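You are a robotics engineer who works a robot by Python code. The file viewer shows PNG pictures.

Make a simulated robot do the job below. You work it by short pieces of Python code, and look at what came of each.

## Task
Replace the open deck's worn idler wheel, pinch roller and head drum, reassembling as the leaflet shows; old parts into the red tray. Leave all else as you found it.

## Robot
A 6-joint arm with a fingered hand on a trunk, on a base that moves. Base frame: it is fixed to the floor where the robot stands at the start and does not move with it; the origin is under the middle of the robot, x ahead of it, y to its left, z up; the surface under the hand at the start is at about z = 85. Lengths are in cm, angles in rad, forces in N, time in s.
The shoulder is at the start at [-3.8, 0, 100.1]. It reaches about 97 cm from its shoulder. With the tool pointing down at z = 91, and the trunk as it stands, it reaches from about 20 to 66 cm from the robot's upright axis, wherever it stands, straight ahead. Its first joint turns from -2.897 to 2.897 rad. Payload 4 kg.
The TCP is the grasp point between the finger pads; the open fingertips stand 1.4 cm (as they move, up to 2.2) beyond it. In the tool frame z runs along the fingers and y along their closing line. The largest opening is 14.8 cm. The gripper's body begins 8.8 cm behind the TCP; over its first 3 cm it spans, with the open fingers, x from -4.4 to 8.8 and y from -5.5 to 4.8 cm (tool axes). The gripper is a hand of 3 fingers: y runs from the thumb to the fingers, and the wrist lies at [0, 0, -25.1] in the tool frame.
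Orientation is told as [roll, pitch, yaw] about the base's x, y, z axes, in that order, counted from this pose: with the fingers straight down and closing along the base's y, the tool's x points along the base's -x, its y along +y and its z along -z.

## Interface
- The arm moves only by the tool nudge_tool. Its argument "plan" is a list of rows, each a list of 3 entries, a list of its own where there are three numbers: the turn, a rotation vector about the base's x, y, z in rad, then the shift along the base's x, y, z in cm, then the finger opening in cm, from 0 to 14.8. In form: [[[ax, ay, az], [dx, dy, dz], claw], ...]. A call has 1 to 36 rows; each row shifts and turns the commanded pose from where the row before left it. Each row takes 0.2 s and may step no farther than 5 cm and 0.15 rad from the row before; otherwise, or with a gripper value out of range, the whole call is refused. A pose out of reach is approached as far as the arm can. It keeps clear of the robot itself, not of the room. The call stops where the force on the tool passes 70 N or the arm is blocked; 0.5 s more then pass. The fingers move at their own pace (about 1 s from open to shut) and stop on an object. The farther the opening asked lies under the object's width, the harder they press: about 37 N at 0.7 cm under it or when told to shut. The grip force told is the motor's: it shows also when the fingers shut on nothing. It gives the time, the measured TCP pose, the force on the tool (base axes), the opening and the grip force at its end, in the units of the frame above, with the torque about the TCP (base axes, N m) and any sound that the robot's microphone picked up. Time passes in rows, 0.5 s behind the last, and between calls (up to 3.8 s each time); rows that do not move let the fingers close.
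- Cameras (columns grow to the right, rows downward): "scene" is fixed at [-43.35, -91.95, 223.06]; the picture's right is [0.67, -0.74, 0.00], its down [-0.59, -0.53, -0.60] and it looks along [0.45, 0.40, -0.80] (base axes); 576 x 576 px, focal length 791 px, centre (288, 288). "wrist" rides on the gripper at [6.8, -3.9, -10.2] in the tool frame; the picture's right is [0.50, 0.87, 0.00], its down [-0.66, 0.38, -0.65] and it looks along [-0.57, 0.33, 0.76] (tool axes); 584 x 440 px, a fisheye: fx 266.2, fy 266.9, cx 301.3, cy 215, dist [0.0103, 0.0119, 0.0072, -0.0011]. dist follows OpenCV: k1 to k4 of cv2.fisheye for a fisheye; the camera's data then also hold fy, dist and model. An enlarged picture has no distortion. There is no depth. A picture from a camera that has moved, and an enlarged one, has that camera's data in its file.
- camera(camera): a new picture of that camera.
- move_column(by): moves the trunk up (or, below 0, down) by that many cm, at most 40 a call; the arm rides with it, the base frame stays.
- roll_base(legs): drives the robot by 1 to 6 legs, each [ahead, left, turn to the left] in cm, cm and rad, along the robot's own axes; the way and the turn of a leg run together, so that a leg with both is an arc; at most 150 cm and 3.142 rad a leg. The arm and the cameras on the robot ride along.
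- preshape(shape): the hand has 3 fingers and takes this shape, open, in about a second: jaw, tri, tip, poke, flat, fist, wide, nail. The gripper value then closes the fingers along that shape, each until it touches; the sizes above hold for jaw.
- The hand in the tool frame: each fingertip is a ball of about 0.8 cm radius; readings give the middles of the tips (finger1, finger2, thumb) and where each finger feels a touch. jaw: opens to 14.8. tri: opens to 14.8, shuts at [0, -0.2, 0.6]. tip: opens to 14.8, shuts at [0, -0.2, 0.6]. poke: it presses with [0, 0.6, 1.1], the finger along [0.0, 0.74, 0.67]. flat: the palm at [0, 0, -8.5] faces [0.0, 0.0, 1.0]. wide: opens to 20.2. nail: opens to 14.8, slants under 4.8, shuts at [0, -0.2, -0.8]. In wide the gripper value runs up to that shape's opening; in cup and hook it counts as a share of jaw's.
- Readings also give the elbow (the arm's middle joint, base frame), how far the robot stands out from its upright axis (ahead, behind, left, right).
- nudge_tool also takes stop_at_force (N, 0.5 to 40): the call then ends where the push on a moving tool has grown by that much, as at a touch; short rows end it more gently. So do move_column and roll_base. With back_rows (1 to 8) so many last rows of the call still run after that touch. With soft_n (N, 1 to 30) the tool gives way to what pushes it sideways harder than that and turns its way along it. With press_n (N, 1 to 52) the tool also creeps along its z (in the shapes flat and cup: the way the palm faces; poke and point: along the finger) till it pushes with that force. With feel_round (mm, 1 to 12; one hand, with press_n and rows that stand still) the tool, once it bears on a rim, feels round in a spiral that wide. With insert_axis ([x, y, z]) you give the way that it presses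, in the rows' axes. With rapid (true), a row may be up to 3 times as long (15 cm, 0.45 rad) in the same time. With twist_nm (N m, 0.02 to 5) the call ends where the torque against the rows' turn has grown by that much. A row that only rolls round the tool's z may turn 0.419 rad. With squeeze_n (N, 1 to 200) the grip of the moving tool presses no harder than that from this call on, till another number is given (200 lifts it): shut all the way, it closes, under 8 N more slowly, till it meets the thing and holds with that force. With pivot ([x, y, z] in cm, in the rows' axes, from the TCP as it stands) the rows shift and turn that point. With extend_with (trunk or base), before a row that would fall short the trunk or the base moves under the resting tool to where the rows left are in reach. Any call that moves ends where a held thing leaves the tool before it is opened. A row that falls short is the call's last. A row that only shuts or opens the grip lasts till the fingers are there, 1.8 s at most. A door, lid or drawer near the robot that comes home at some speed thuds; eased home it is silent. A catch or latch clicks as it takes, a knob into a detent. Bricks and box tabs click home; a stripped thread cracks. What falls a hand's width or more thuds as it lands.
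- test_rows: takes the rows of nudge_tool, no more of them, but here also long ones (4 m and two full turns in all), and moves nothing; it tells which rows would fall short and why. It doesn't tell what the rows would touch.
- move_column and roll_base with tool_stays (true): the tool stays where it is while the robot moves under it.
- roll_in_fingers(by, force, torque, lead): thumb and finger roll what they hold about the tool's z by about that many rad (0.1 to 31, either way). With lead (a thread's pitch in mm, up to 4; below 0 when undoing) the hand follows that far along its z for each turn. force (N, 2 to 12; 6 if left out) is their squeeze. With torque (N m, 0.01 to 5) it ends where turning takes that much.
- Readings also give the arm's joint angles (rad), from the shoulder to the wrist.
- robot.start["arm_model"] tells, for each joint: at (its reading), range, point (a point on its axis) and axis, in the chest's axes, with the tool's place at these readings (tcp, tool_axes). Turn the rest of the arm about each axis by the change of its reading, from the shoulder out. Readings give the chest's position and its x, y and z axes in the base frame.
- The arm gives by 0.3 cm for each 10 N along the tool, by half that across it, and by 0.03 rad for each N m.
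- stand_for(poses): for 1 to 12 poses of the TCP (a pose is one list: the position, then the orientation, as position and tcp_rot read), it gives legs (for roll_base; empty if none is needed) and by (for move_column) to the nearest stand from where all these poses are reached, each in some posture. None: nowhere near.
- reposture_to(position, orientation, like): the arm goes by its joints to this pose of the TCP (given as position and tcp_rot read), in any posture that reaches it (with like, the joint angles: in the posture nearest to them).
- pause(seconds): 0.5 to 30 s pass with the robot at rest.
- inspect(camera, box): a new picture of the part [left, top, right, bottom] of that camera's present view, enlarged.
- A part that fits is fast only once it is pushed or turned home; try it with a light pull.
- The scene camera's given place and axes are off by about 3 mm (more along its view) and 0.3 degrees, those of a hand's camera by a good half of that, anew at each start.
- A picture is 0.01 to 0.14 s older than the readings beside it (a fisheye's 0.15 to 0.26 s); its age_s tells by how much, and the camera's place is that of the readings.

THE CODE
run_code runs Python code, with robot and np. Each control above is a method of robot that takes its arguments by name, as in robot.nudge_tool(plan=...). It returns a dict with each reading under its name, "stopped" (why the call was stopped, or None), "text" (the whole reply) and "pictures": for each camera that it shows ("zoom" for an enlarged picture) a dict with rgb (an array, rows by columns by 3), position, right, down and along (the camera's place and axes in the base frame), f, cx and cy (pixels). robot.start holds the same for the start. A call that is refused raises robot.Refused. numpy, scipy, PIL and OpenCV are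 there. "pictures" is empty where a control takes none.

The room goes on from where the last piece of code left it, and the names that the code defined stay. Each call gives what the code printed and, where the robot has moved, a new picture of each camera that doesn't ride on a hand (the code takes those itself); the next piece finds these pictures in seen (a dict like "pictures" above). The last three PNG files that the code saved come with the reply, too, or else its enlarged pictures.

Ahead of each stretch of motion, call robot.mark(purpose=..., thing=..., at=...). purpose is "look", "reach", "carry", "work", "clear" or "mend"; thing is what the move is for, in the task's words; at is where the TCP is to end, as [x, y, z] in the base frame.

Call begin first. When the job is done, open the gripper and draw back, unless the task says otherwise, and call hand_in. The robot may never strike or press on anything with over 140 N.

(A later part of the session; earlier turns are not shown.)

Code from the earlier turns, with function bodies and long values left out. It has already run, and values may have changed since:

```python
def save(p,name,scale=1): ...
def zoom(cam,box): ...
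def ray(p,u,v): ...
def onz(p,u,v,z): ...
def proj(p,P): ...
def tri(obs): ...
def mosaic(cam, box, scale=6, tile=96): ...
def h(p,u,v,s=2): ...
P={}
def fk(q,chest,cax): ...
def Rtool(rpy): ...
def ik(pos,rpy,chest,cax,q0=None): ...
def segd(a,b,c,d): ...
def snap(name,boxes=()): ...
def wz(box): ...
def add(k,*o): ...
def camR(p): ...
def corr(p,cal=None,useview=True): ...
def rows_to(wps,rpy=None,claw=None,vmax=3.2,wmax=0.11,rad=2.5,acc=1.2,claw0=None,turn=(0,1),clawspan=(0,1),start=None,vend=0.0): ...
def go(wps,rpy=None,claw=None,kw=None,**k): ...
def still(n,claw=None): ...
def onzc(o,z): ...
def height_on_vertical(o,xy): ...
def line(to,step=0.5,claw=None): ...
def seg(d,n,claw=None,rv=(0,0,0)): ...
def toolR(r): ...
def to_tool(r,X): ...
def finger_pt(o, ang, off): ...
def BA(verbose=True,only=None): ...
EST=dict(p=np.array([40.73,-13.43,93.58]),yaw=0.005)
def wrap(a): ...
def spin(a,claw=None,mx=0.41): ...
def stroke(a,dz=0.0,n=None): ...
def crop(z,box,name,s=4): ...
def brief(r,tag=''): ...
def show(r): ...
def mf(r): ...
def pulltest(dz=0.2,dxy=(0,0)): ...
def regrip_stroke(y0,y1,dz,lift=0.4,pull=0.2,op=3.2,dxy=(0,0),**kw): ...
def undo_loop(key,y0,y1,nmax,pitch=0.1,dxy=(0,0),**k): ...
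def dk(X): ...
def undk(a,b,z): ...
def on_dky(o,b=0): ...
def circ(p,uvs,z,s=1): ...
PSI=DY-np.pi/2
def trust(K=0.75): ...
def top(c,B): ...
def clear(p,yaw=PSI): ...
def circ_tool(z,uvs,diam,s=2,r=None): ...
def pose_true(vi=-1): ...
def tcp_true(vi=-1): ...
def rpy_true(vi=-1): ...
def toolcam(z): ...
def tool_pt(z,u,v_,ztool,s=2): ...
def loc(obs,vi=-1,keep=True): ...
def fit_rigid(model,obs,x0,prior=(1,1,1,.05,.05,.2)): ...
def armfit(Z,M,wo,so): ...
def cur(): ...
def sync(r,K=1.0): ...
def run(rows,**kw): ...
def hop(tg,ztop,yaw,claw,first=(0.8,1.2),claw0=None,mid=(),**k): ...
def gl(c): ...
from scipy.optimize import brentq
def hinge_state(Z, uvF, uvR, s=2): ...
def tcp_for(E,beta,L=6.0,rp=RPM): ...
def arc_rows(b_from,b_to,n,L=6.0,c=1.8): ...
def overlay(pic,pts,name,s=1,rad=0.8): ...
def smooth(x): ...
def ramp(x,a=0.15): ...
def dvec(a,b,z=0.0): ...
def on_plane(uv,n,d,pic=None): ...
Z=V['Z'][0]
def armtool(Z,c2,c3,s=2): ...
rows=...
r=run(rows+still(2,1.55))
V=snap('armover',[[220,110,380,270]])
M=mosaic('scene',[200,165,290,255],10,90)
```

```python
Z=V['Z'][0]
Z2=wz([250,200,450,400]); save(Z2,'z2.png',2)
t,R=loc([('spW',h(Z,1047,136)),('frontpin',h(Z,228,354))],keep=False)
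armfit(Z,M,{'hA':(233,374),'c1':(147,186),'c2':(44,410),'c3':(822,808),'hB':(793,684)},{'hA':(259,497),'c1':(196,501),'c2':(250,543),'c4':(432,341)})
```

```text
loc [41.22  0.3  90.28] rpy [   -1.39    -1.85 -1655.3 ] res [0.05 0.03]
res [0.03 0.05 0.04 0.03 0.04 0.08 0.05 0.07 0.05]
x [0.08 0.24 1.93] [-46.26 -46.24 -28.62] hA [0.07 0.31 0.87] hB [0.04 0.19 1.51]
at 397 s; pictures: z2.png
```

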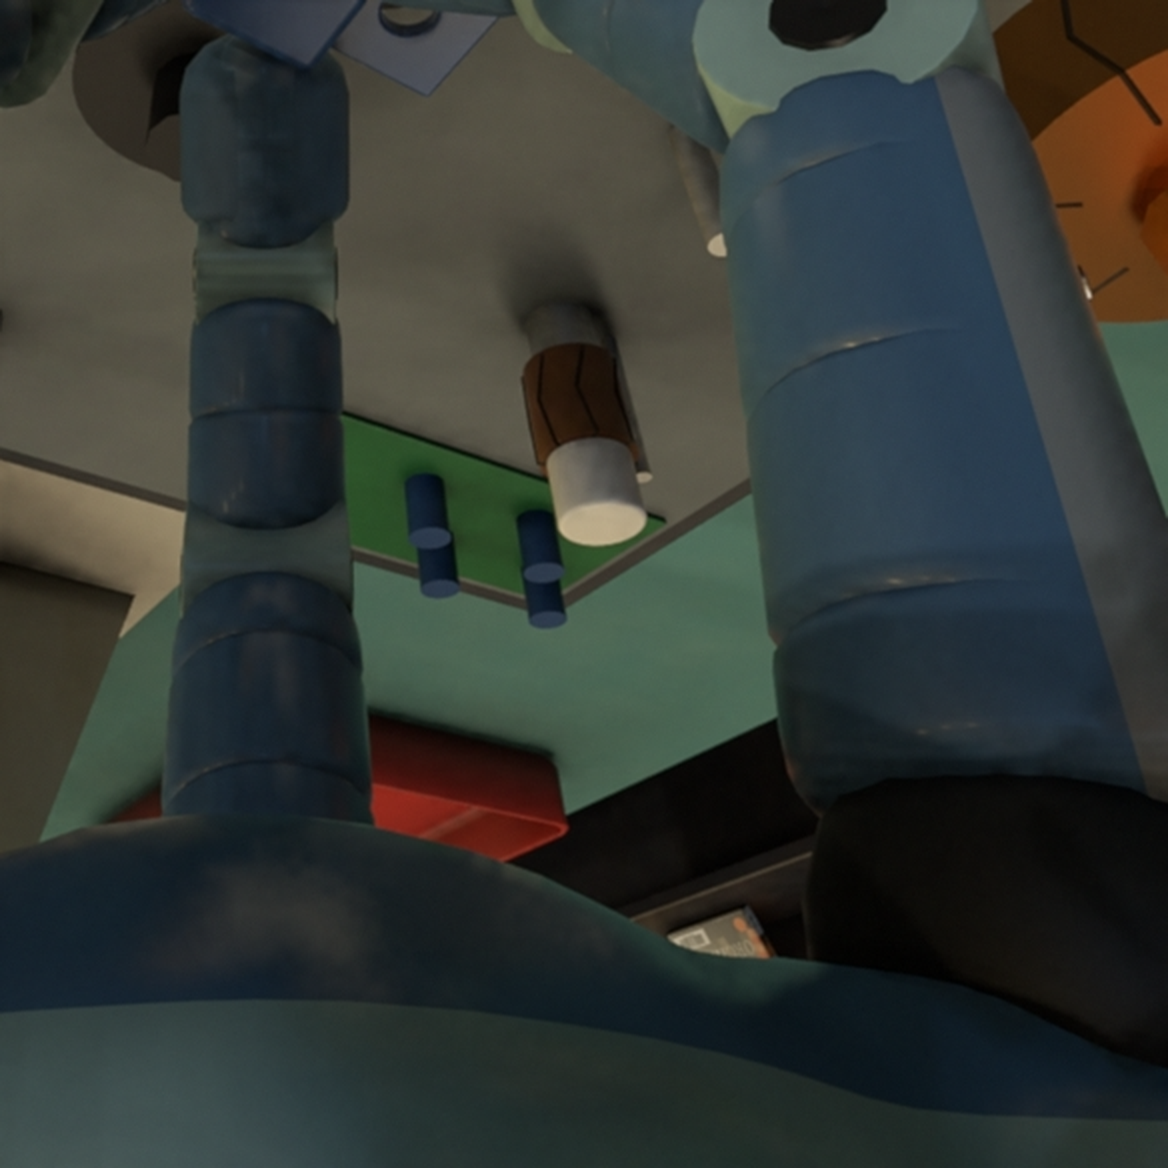

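```python
t,R=loc([('spW',h(Z,1047,136)),('frontpin',h(Z,228,356)),('capW',h(Z2,601,522)),('cap1',h(Z2,431,537)),('cap2',h(Z2,543,572)),('capstan',h(Z2,644,476))],keep=False)
armfit(Z,M,{'hA':(233,374),'c1':(147,186),'c2':(44,410),'c3':(822,808),'hB':(793,684)},{'hA':(259,497),'c1':(196,501),'c2':(250,543),'c4':(432,341)})
print(tri([h(Z,233,374),(M,259,497)]),tri([h(Z,228,356),(M,266,533)]),P['frontpin'])
print(EST)
```

```text
loc [41.24  0.3  90.22] rpy [   -2.28    -1.28 -1653.2 ] res [0.07 0.05 0.03 0.02 0.04 0.01]
res [0.03 0.05 0.04 0.02 0.03 0.08 0.05 0.07 0.05]
x [0.1  0.25 1.9 ] [-40.89 -43.79 -27.73] hA [0.08 0.33 0.84] hB [0.06 0.2  1.47]
(array([38.19,  0.63, 88.86]), [0.030468623462175784, 0.03046862346217438]) (array([38.08,  0.3 , 88.01]), [0.0870416564248197, 0.08704165642482839]) [38.23  0.28 87.91]
{'p': array([41.28,  0.09, 90.29]), 'yaw': np.float64(-1.6532464908842592), 'tilt': array([-0., -0.])}
at 397 s; pictures: none, as the robot has not moved
```

```python
r=run(seg([0.0,-0.30,-0.5],3,1.55,rv=(0.035,0.044,0.028))+still(2,1.55))
V=snap('armover2',[[220,110,380,270]]); Z=V['Z'][0]; save(Z,'z.png',2)
Z2=wz([250,200,450,400]); save(Z2,'z2.png',1)
M=mosaic('scene',[210,190,270,250],15,60); save(M,'m.png'); print(EST)
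```

```text
t 398.1 pos [41.18, -0.14, 89.68] rot [-0.049, 0.03, -1.625] F [0.2, -0.4, -0.2] T [-0.01, 0.0, 0.0] w 2.05 g 3.2 stop None
    mean force: [0.17, -0.3, 0.08]
    fingertips: [[1.45, 0.85, 0.55], [-1.46, 0.72, 0.52], [-0.04, -1.62, 0.55]]
    touch: [[0.72, 0.75, 0.45], [-0.7, 0.75, 0.46], [0.01, -0.87, 0.38]]
    joints allow a turn about the tool's z of: [2.793, -3.142]
{'p': array([41.24, -0.18, 89.74]), 'yaw': np.float64(-1.6251478945305555), 'tilt': array([-0.05,  0.03])}
at 398 s; pictures: scene, z.png, z2.png, m.png
```

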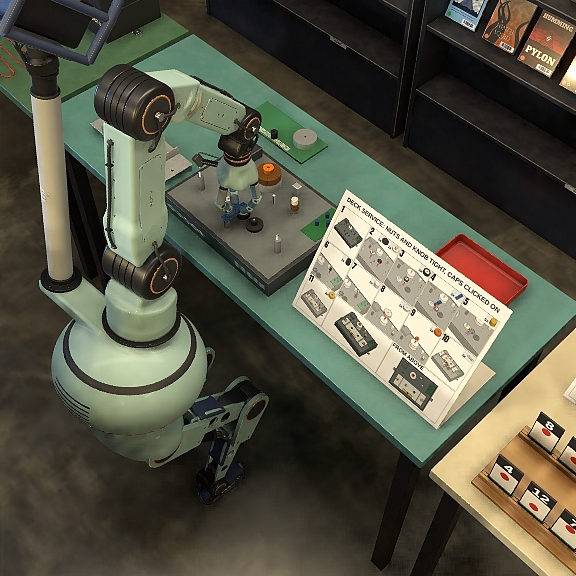

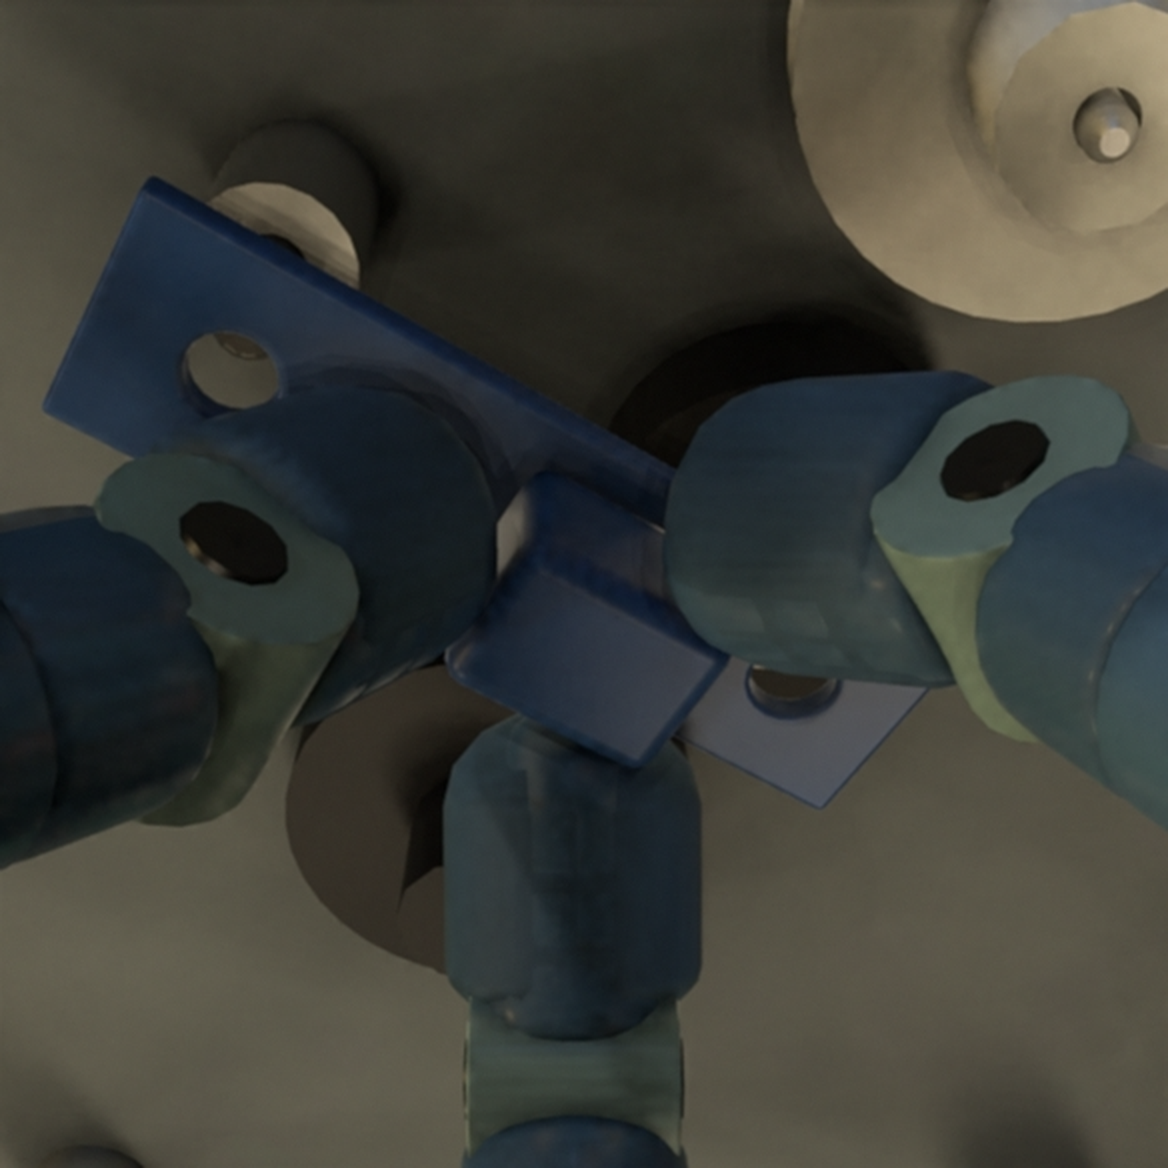

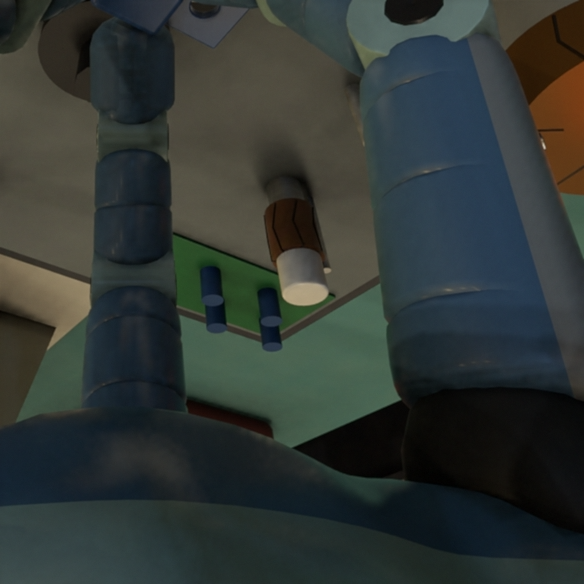

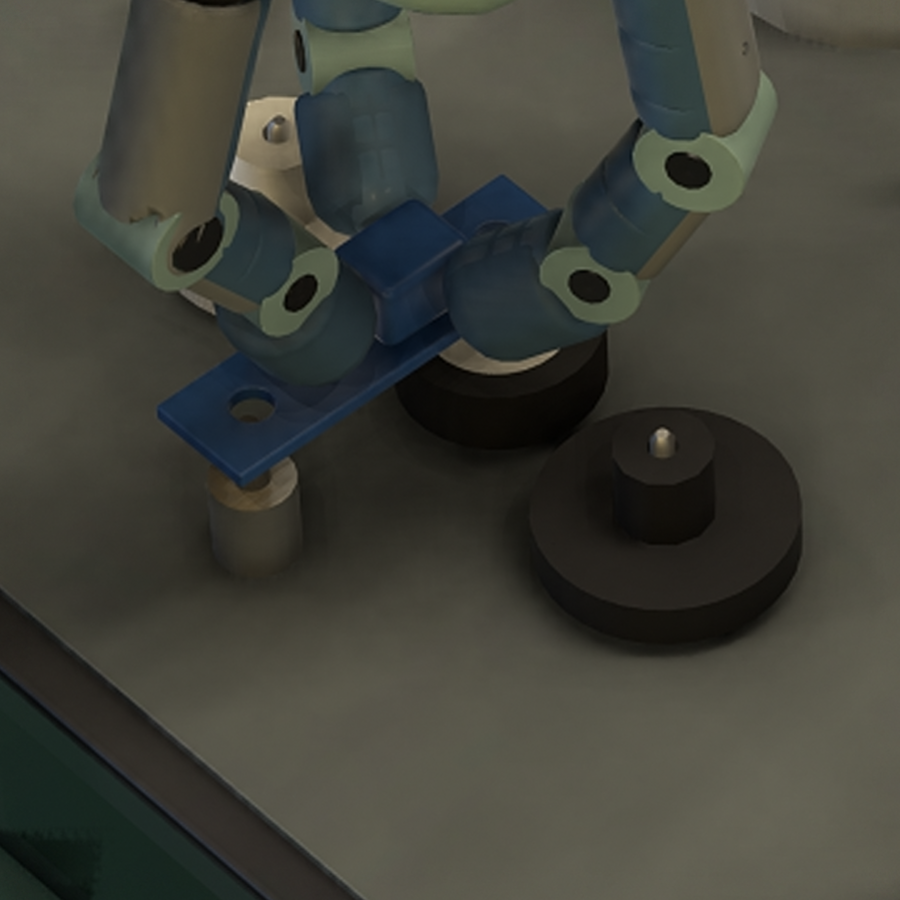

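```python
r=run(seg([-0.02,0.01,-1.3],11,1.55),stop_at_force=2.0)
V=snap('armseat',[[220,110,380,270]]); Z=V['Z'][0]; save(Z,'z.png',2)
M=mosaic('scene',[210,190,270,250],15,60); save(M,'m.png'); print(EST)
```

```text
t 400.6 pos [41.39, -0.16, 88.63] rot [-0.049, 0.03, -1.625] F [0.1, 0.5, 0.0] T [0.03, -0.03, 0.0] w 2.06 g 3.4 stop None
    fingertips: [[1.45, 0.85, 0.55], [-1.46, 0.72, 0.52], [-0.04, -1.62, 0.55]]
    touch: [[0.71, 0.79, 0.5], [-0.67, 0.66, 0.5], [0.02, -0.9, 0.42]]
    joints allow a turn about the tool's z of: [2.793, -3.142]
{'p': array([41.29, -0.17, 88.52]), 'yaw': np.float64(-1.6250887367183333), 'tilt': array([-0.05,  0.03])}
at 401 s; pictures: scene, z.png, m.png
```

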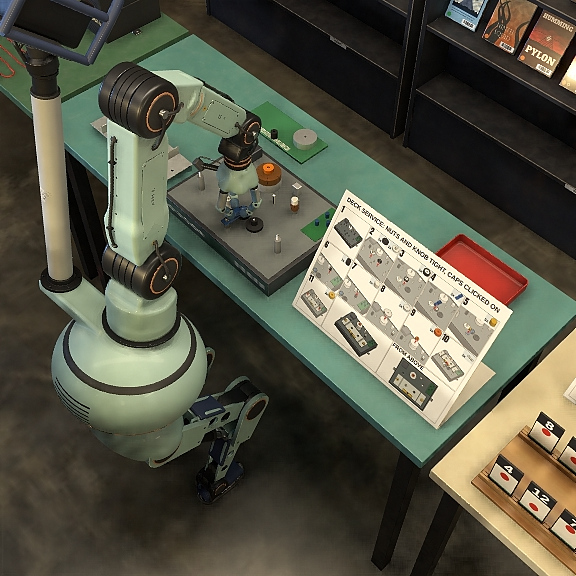

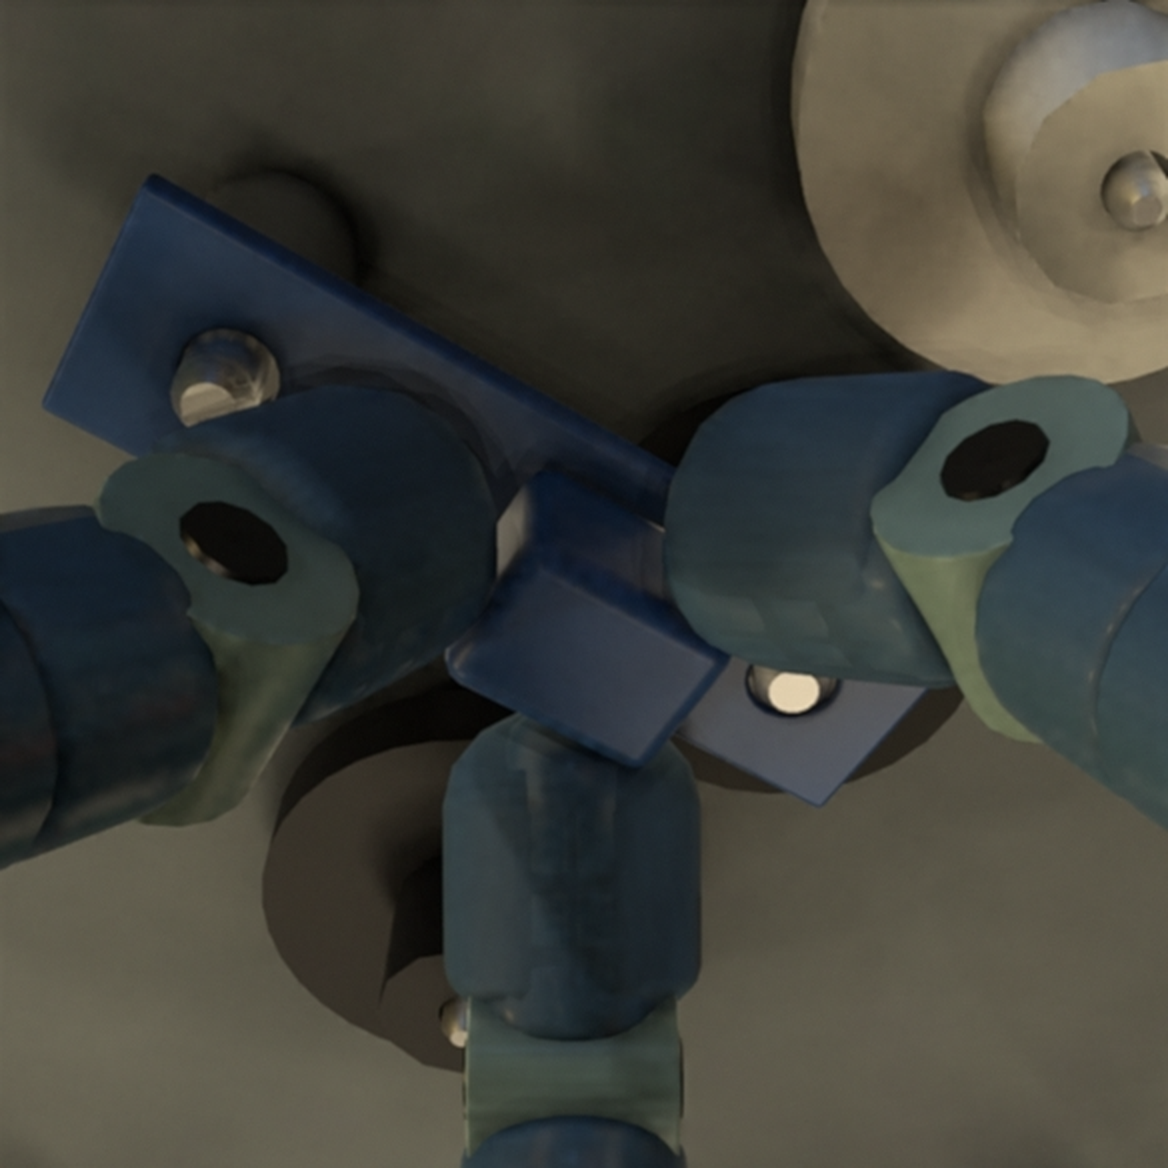

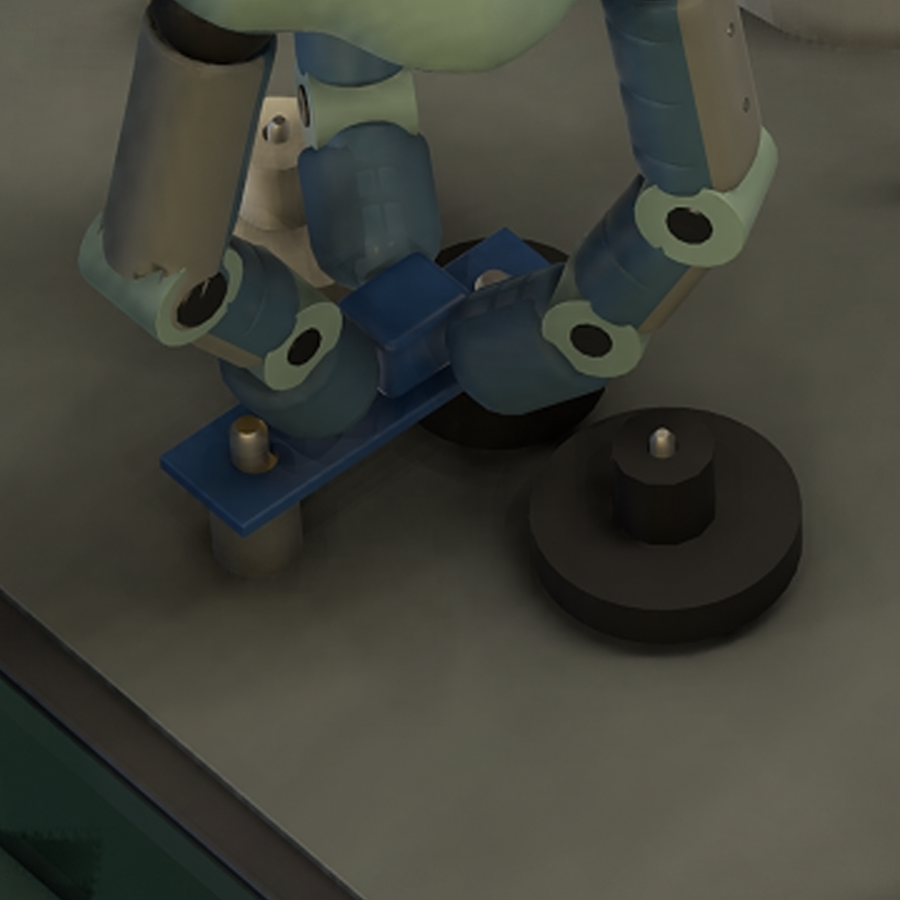

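```python
r=run(seg([0,0,-0.15],2,1.55),stop_at_force=2.0)
robot.mark(purpose='clear',thing='blue arm',at=[41.5,-0.15,90.0])
r=run([[[0,0,0],[0.04,0,0.02],2.3],[[0,0,0],[0.1,0,0.08],3.0]]+still(4,3.0))
V=snap('armrel',[[220,110,380,270]]); Z=V['Z'][0]; save(Z,'z.png',2)
M=mosaic('scene',[210,190,270,250],15,60); save(M,'m.png'); print(EST)
```

```text
t 401.2 pos [41.27, -0.18, 88.37] rot [-0.049, 0.03, -1.625] F [-0.4, 0.4, 0.0] T [-0.01, 0.02, -0.02] w 2.05 g 2.2 stop None
    fingertips: [[1.45, 0.85, 0.55], [-1.46, 0.72, 0.52], [-0.04, -1.62, 0.55]]
    touch: [[0.72, 0.77, 0.49], [-0.7, 0.74, 0.57], [-0.01, -0.88, 0.47]]
    joints allow a turn about the tool's z of: [2.793, -3.142]
t 402.6 pos [41.31, -0.1, 88.37] rot [-0.049, 0.03, -1.625] F [0.9, 0.0, -0.2] T [0.01, -0.01, 0.0] w 3.04 g 0.1 stop None
    mean force: [0.48, -0.17, -0.01]
    fingertips: [[2.05, 1.19, 0.56], [-1.98, 1.3, 0.62], [-0.04, -2.27, 0.62]]
    touch: [-, -, [0.08, -2.96, 0.92]]
    joints allow a turn about the tool's z of: [2.793, -3.142]
{'p': array([41.38, -0.14, 88.43]), 'yaw': np.float64(-1.6250319452186), 'tilt': array([-0.05,  0.03])}
at 403 s; pictures: scene, z.png, m.png
```

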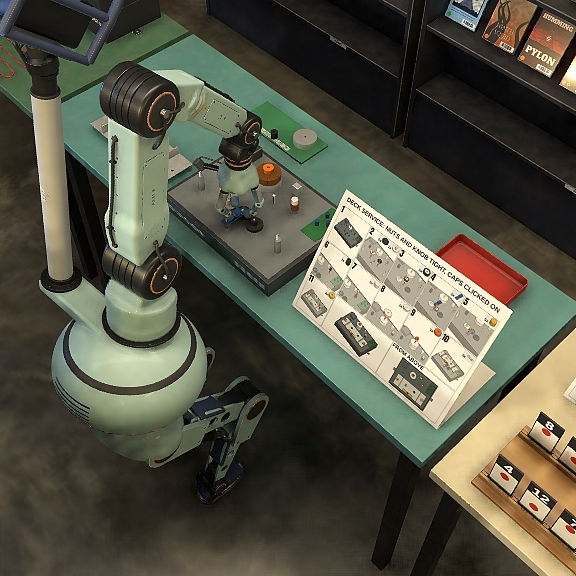

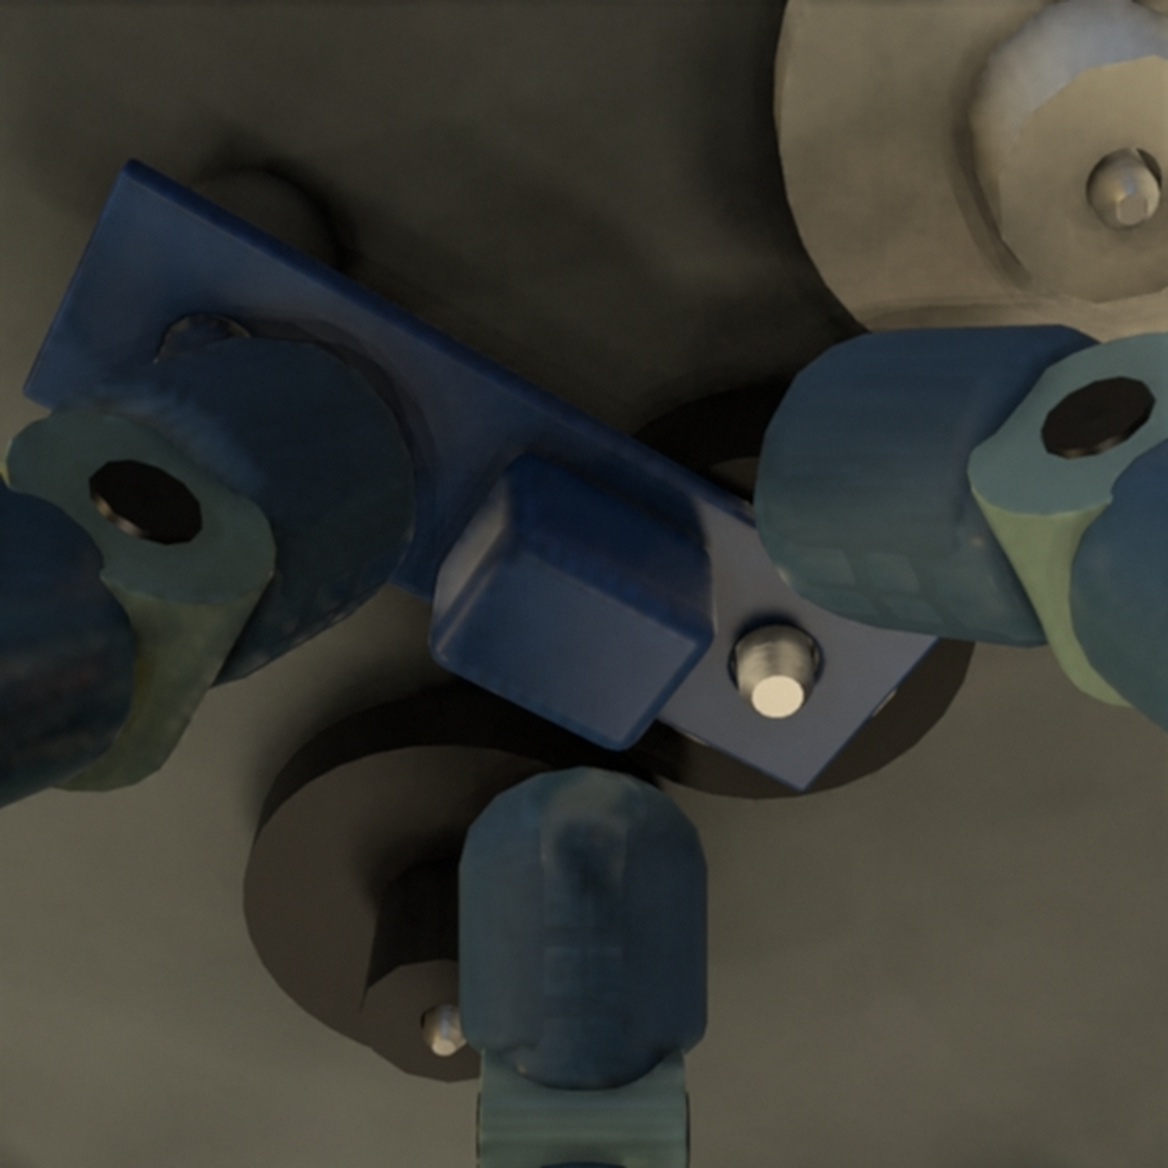

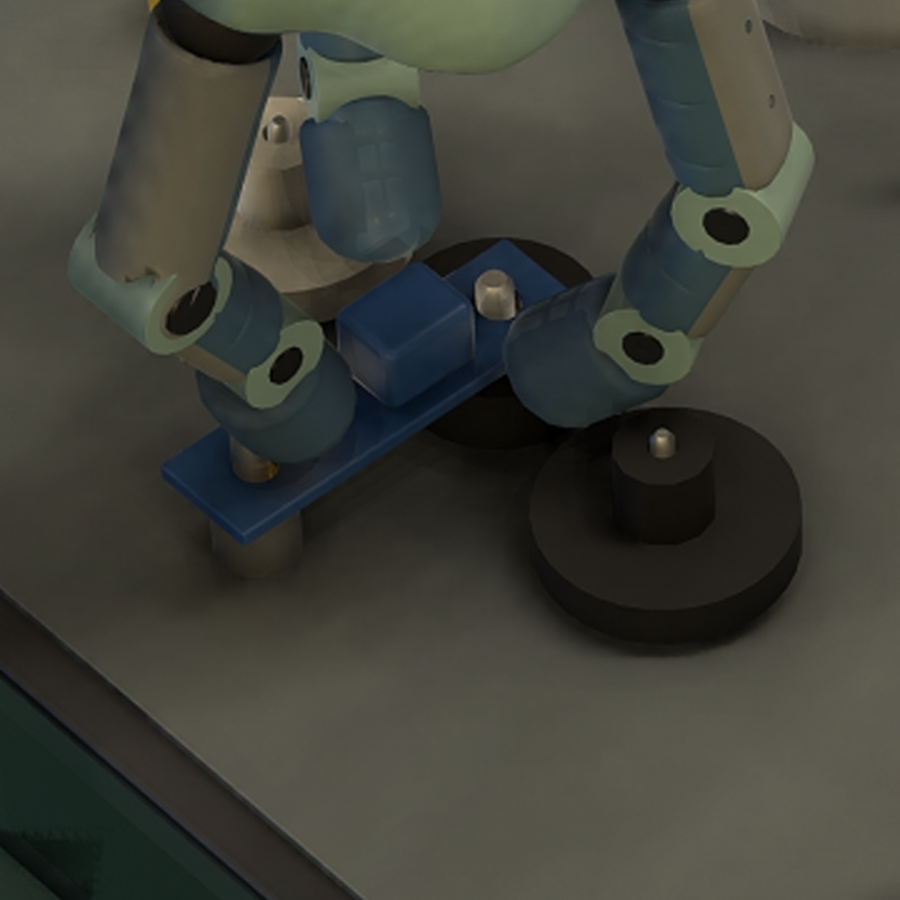

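```python
r=run(seg([0.06,0,0.3],1,3.0)+seg([0.05,0,0.6],1,3.0)+seg([0,0,0.8],1,3.0))
M=mosaic('scene',[210,190,270,250],15,60); save(M,'m0.png')
cp=P['capYpark']
robot.mark(purpose='reach',thing='yellow cap',at=[float(cp[0]),float(cp[1]),86.5])
rows=rows_to([[41.8,0.8,90.6],[cp[0],cp[1],90.5],[cp[0],cp[1],88.2]],rpy=[0,0,PSI],claw=2.6,vmax=2.2,acc=0.8,rad=[0.5,1.5])
r=run(rows+still(1,2.6))
V=snap('capYhover',[[220,110,380,270]]); Z=V['Z'][0]; save(Z,'z.png',2)
M=mosaic('scene',[200,165,290,255],10,90); save(M,'m.png'); print(EST)
```

```text
t 403.6 pos [41.45, -0.24, 90.11] rot [-0.045, 0.03, -1.626] F [-0.4, 1.0, 0.3] T [-0.03, 0.01, 0.01] w 3.17 g 0.0 stop None
    fingertips: [[2.05, 1.19, 0.56], [-1.98, 1.3, 0.62], [-0.04, -2.27, 0.62]]
    joints allow a turn about the tool's z of: [2.793, -3.142]
t 405.7 pos [45.56, 8.84, 88.16] rot [-0.008, 0.003, -1.65] F [0.1, -0.1, -0.8] T [0.0, 0.01, 0.0] w 2.79 g 0.2 stop None
    fingertips: [[1.85, 1.03, 0.65], [-1.86, 1.02, 0.56], [0.01, -2.13, 0.64]]
    joints allow a turn about the tool's z of: [2.443, -3.491]
{'p': array([45.5 ,  8.82, 88.18]), 'yaw': np.float64(-1.6516438939811426), 'tilt': array([-0.01,  0.  ])}
at 406 s; pictures: scene, m0.png, z.png, m.png
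```

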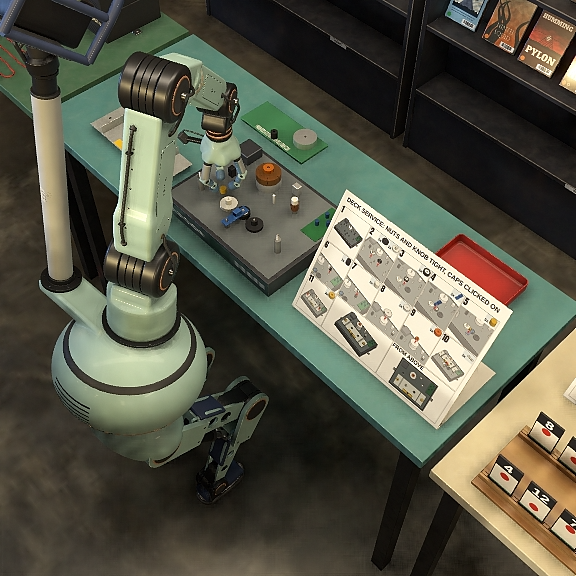

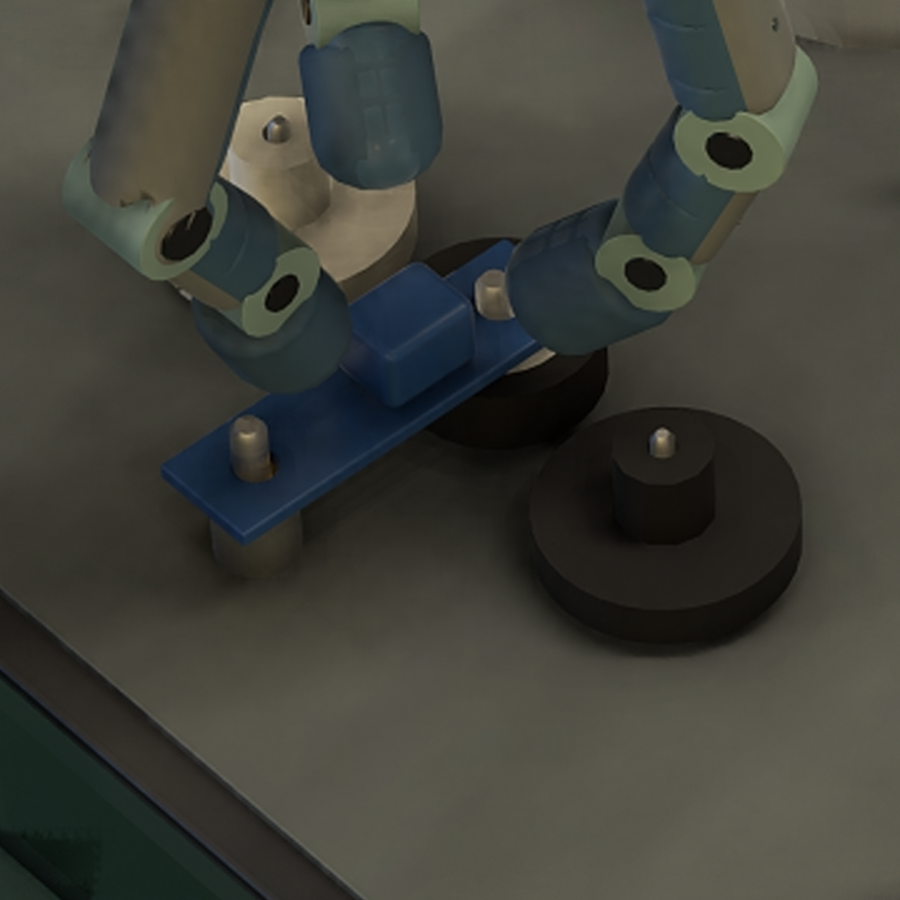

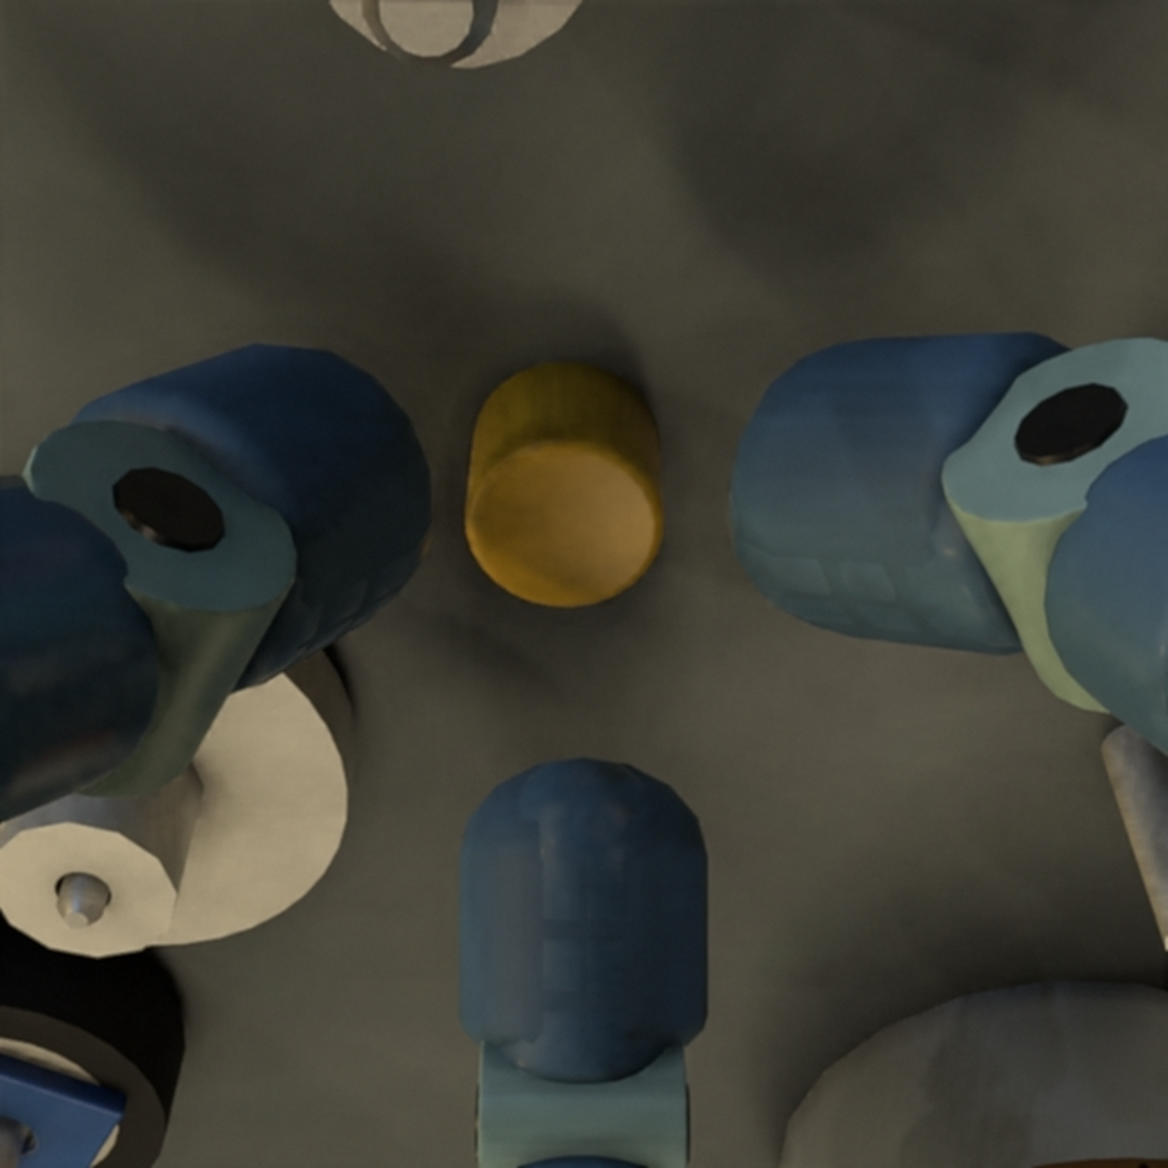

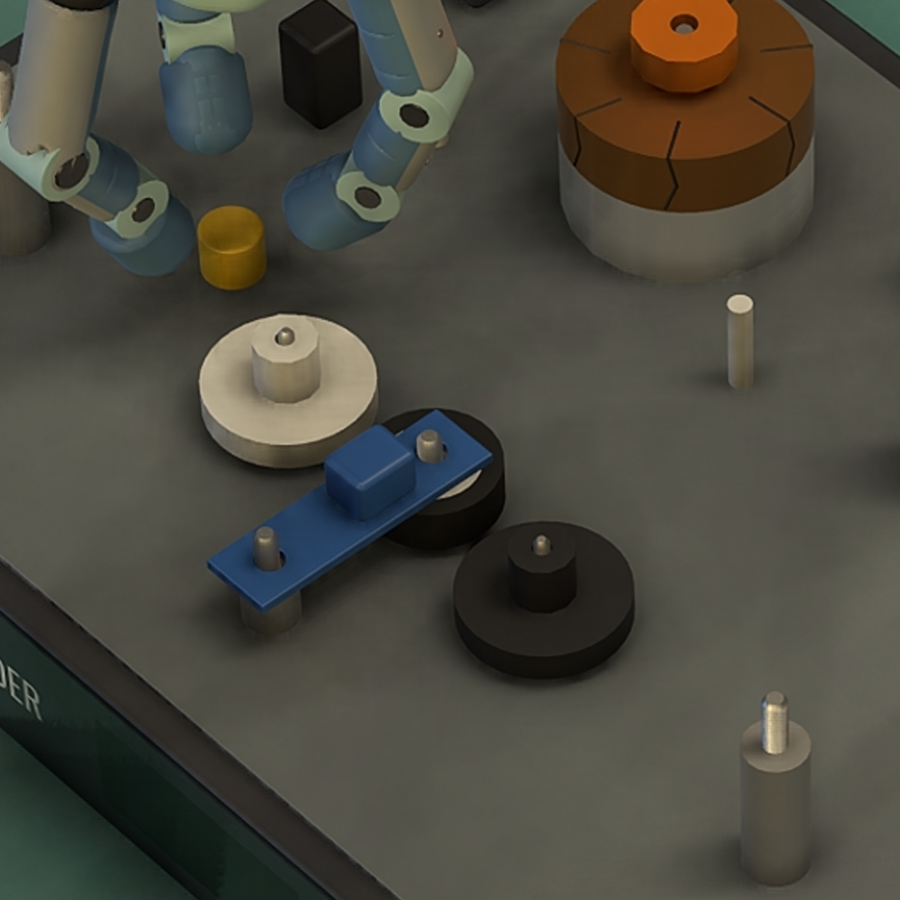

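```python
c_=tool_pt(Z,564,522,1.8); print(c_)
t,R=pose_true(); dl=R@np.array([c_[0],c_[1]+0.05,0]); dl[2]=0; print(dl)
rows=seg(dl+np.array([0,0,-1.1]),3,2.6)+seg([0,0,-0.8],8,2.6)
r=run(rows,stop_at_force=4.0)
r=run(still(2,2.1)+still(2,1.7)+still(4,1.25),squeeze_n=4)
V=snap('capYgrip',[[220,110,380,270]]); save(V['Z'][0],'z0.png',1)
if r['grasp_force']>2:
    robot.mark(purpose='carry',thing='yellow cap',at=[38.25,0.29,88.4])
    r=run(seg([0,0,0.25],1,1.25)+seg([0,0,0.7],2,1.25)+still(5,1.25))
V=snap('capYlift',[[220,110,380,270]]); Z=V['Z'][0]; save(Z,'z.png',2)
M=mosaic('scene',[195,160,255,220],15,60); save(M,'m.png'); print(EST)
```

```text
[ 0.  -0.1  1.8]
[-0.04  0.01  0.  ]
t 408.4 pos [45.35, 8.93, 86.55] rot [-0.008, 0.003, -1.65] F [0.7, -0.9, 2.1] T [-0.01, -0.02, 0.01] w 2.8 g 0.1 stop stopped in row 11: the force on the tool changed by as much as was asked; the commanded pose now lies on the row's line, as far along as the tool got
    fingertips: [[1.84, 1.11, 0.63], [-1.86, 1.02, 0.56], [0.01, -2.13, 0.64]]
    touch: [-, -, [-0.12, -2.22, 1.51]]
    joints allow a turn about the tool's z of: [2.443, -3.491]
    stopped in row 11: the force on the tool changed by as much as was asked; the commanded pose now lies on the row's line, as far along as the tool got
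t 410.9 pos [45.35, 8.93, 86.55] rot [-0.008, 0.003, -1.65] F [0.6, -0.2, 0.4] T [0.01, 0.01, 0.01] w 1.85 g 2.6 stop None
    mean force: [0.15, 0.05, 0.38]
    fingertips: [[1.17, 0.72, 0.49], [-1.29, 0.81, 0.48], [-0.03, -1.46, 0.5]]
    touch: [[0.56, 0.3, 0.45], [-0.8, 0.33, 0.5], [-0.03, -0.74, 0.5]]
    joints allow a turn about the tool's z of: [2.443, -3.491]
t 412.6 pos [45.32, 8.86, 87.47] rot [-0.008, 0.003, -1.65] F [0.1, 0.4, 0.4] T [-0.02, 0.01, -0.01] w 1.85 g 3.4 stop None
    mean force: [0.15, 0.07, 0.06]
    fingertips: [[1.17, 0.72, 0.49], [-1.29, 0.81, 0.48], [-0.03, -1.46, 0.5]]
    touch: [[0.59, 0.3, 0.47], [-0.8, 0.35, 0.48], [-0.08, -0.77, 0.52]]
    joints allow a turn about the tool's z of: [2.443, -3.491]
{'p': array([45.34,  8.9 , 87.49]), 'yaw': np.float64(-1.6499999999999997), 'tilt': array([-0.01,  0.  ])}
at 413 s; pictures: scene, z0.png, z.png, m.png
```

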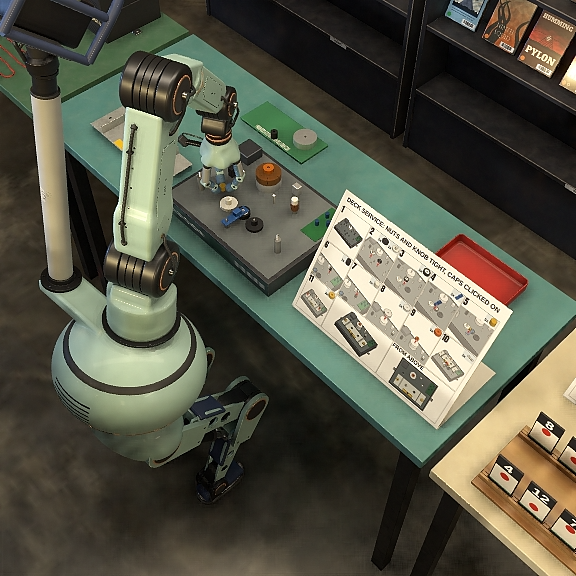

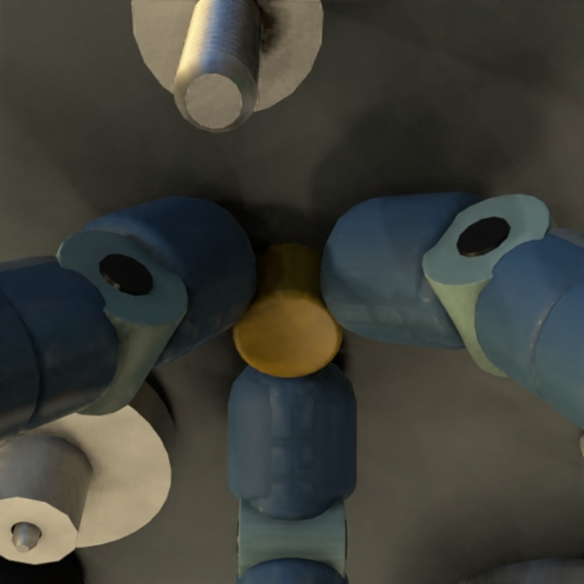

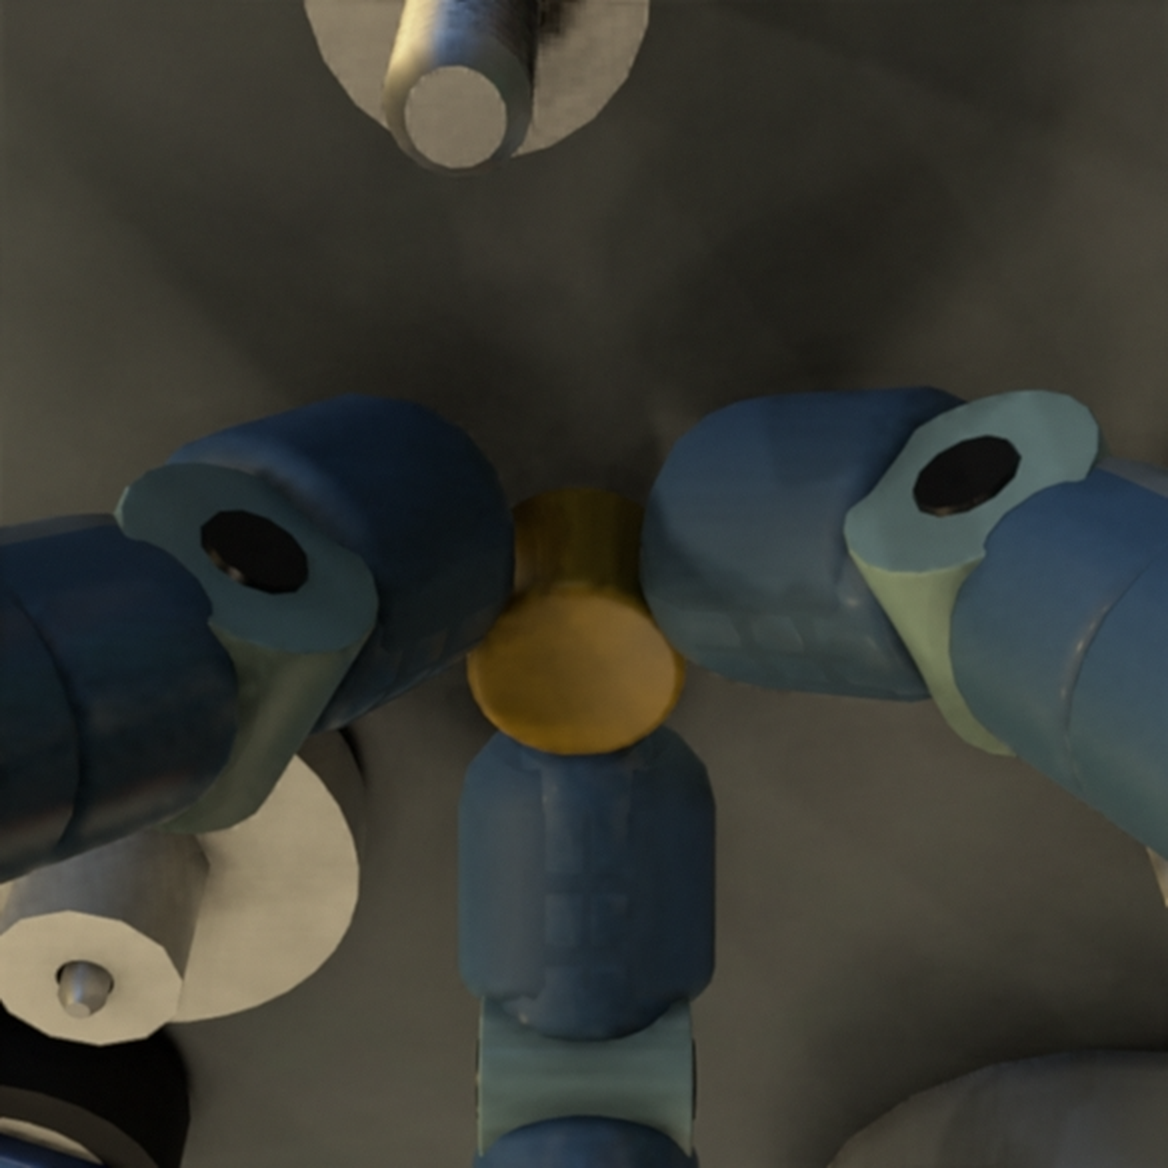

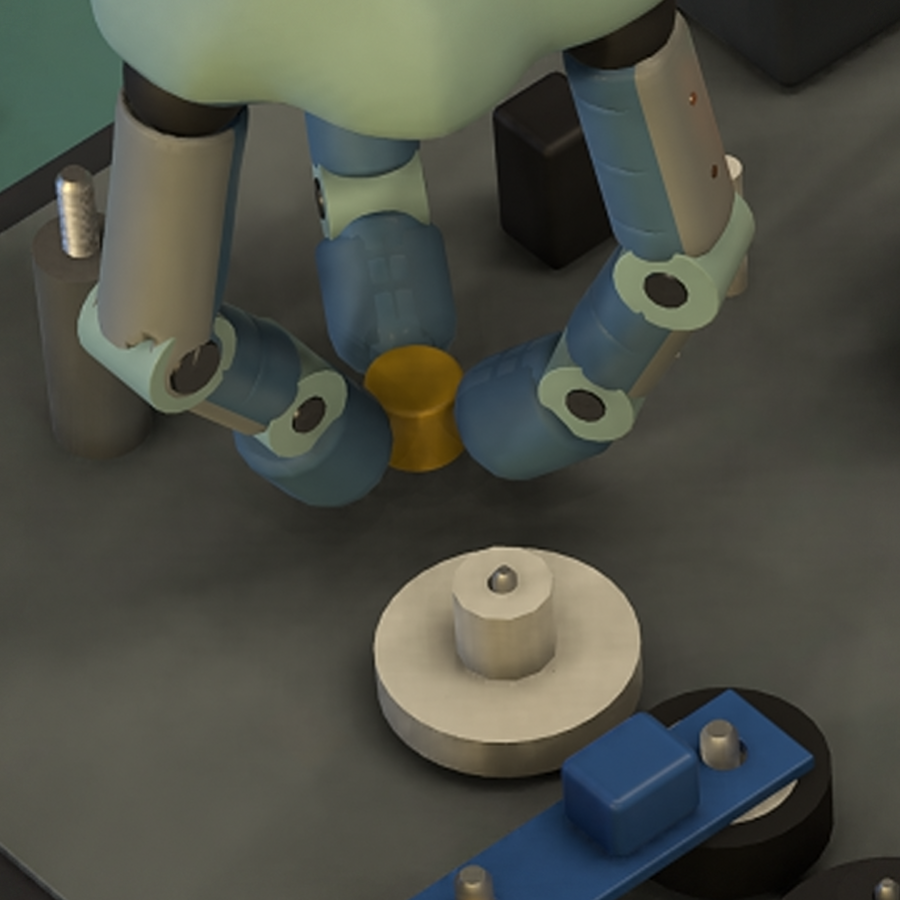

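```python
fp=P['frontpin']
rows=rows_to([[45.3,8.85,90.4],[fp[0]+0.03,fp[1]+0.08,90.4],[fp[0]+0.03,fp[1]+0.08,89.6]],rpy=[0,0,PSI],claw=1.25,vmax=1.6,acc=0.4,rad=[1.5,0.7])
r=run(rows+still(2,1.25))
V=snap('capYover',[[220,110,380,270]]); Z=V['Z'][0]; save(Z,'z.png',2)
Z2=wz([250,200,450,400]); save(Z2,'z2.png',1)
M=mosaic('scene',[200,190,260,250],15,60); save(M,'m.png'); print(EST)
```

```text
t 415.7 pos [38.22, 0.38, 89.61] rot [0.008, -0.005, -1.651] F [-0.2, -0.3, 0.7] T [0.01, 0.03, -0.01] w 1.85 g 2.6 stop None
    mean force: [0.46, -0.1, -0.27]
    fingertips: [[1.17, 0.72, 0.49], [-1.29, 0.81, 0.48], [-0.03, -1.46, 0.5]]
    touch: [[0.55, 0.31, 0.59], [-0.83, 0.43, 0.54], [-0.14, -0.77, 0.48]]
    joints allow a turn about the tool's z of: [2.618, -3.316]
{'p': array([38.25,  0.37, 89.6 ]), 'yaw': np.float64(-1.6516499837797771), 'tilt': array([ 0.01, -0.01])}
at 416 s; pictures: scene, z.png, z2.png, m.png
```

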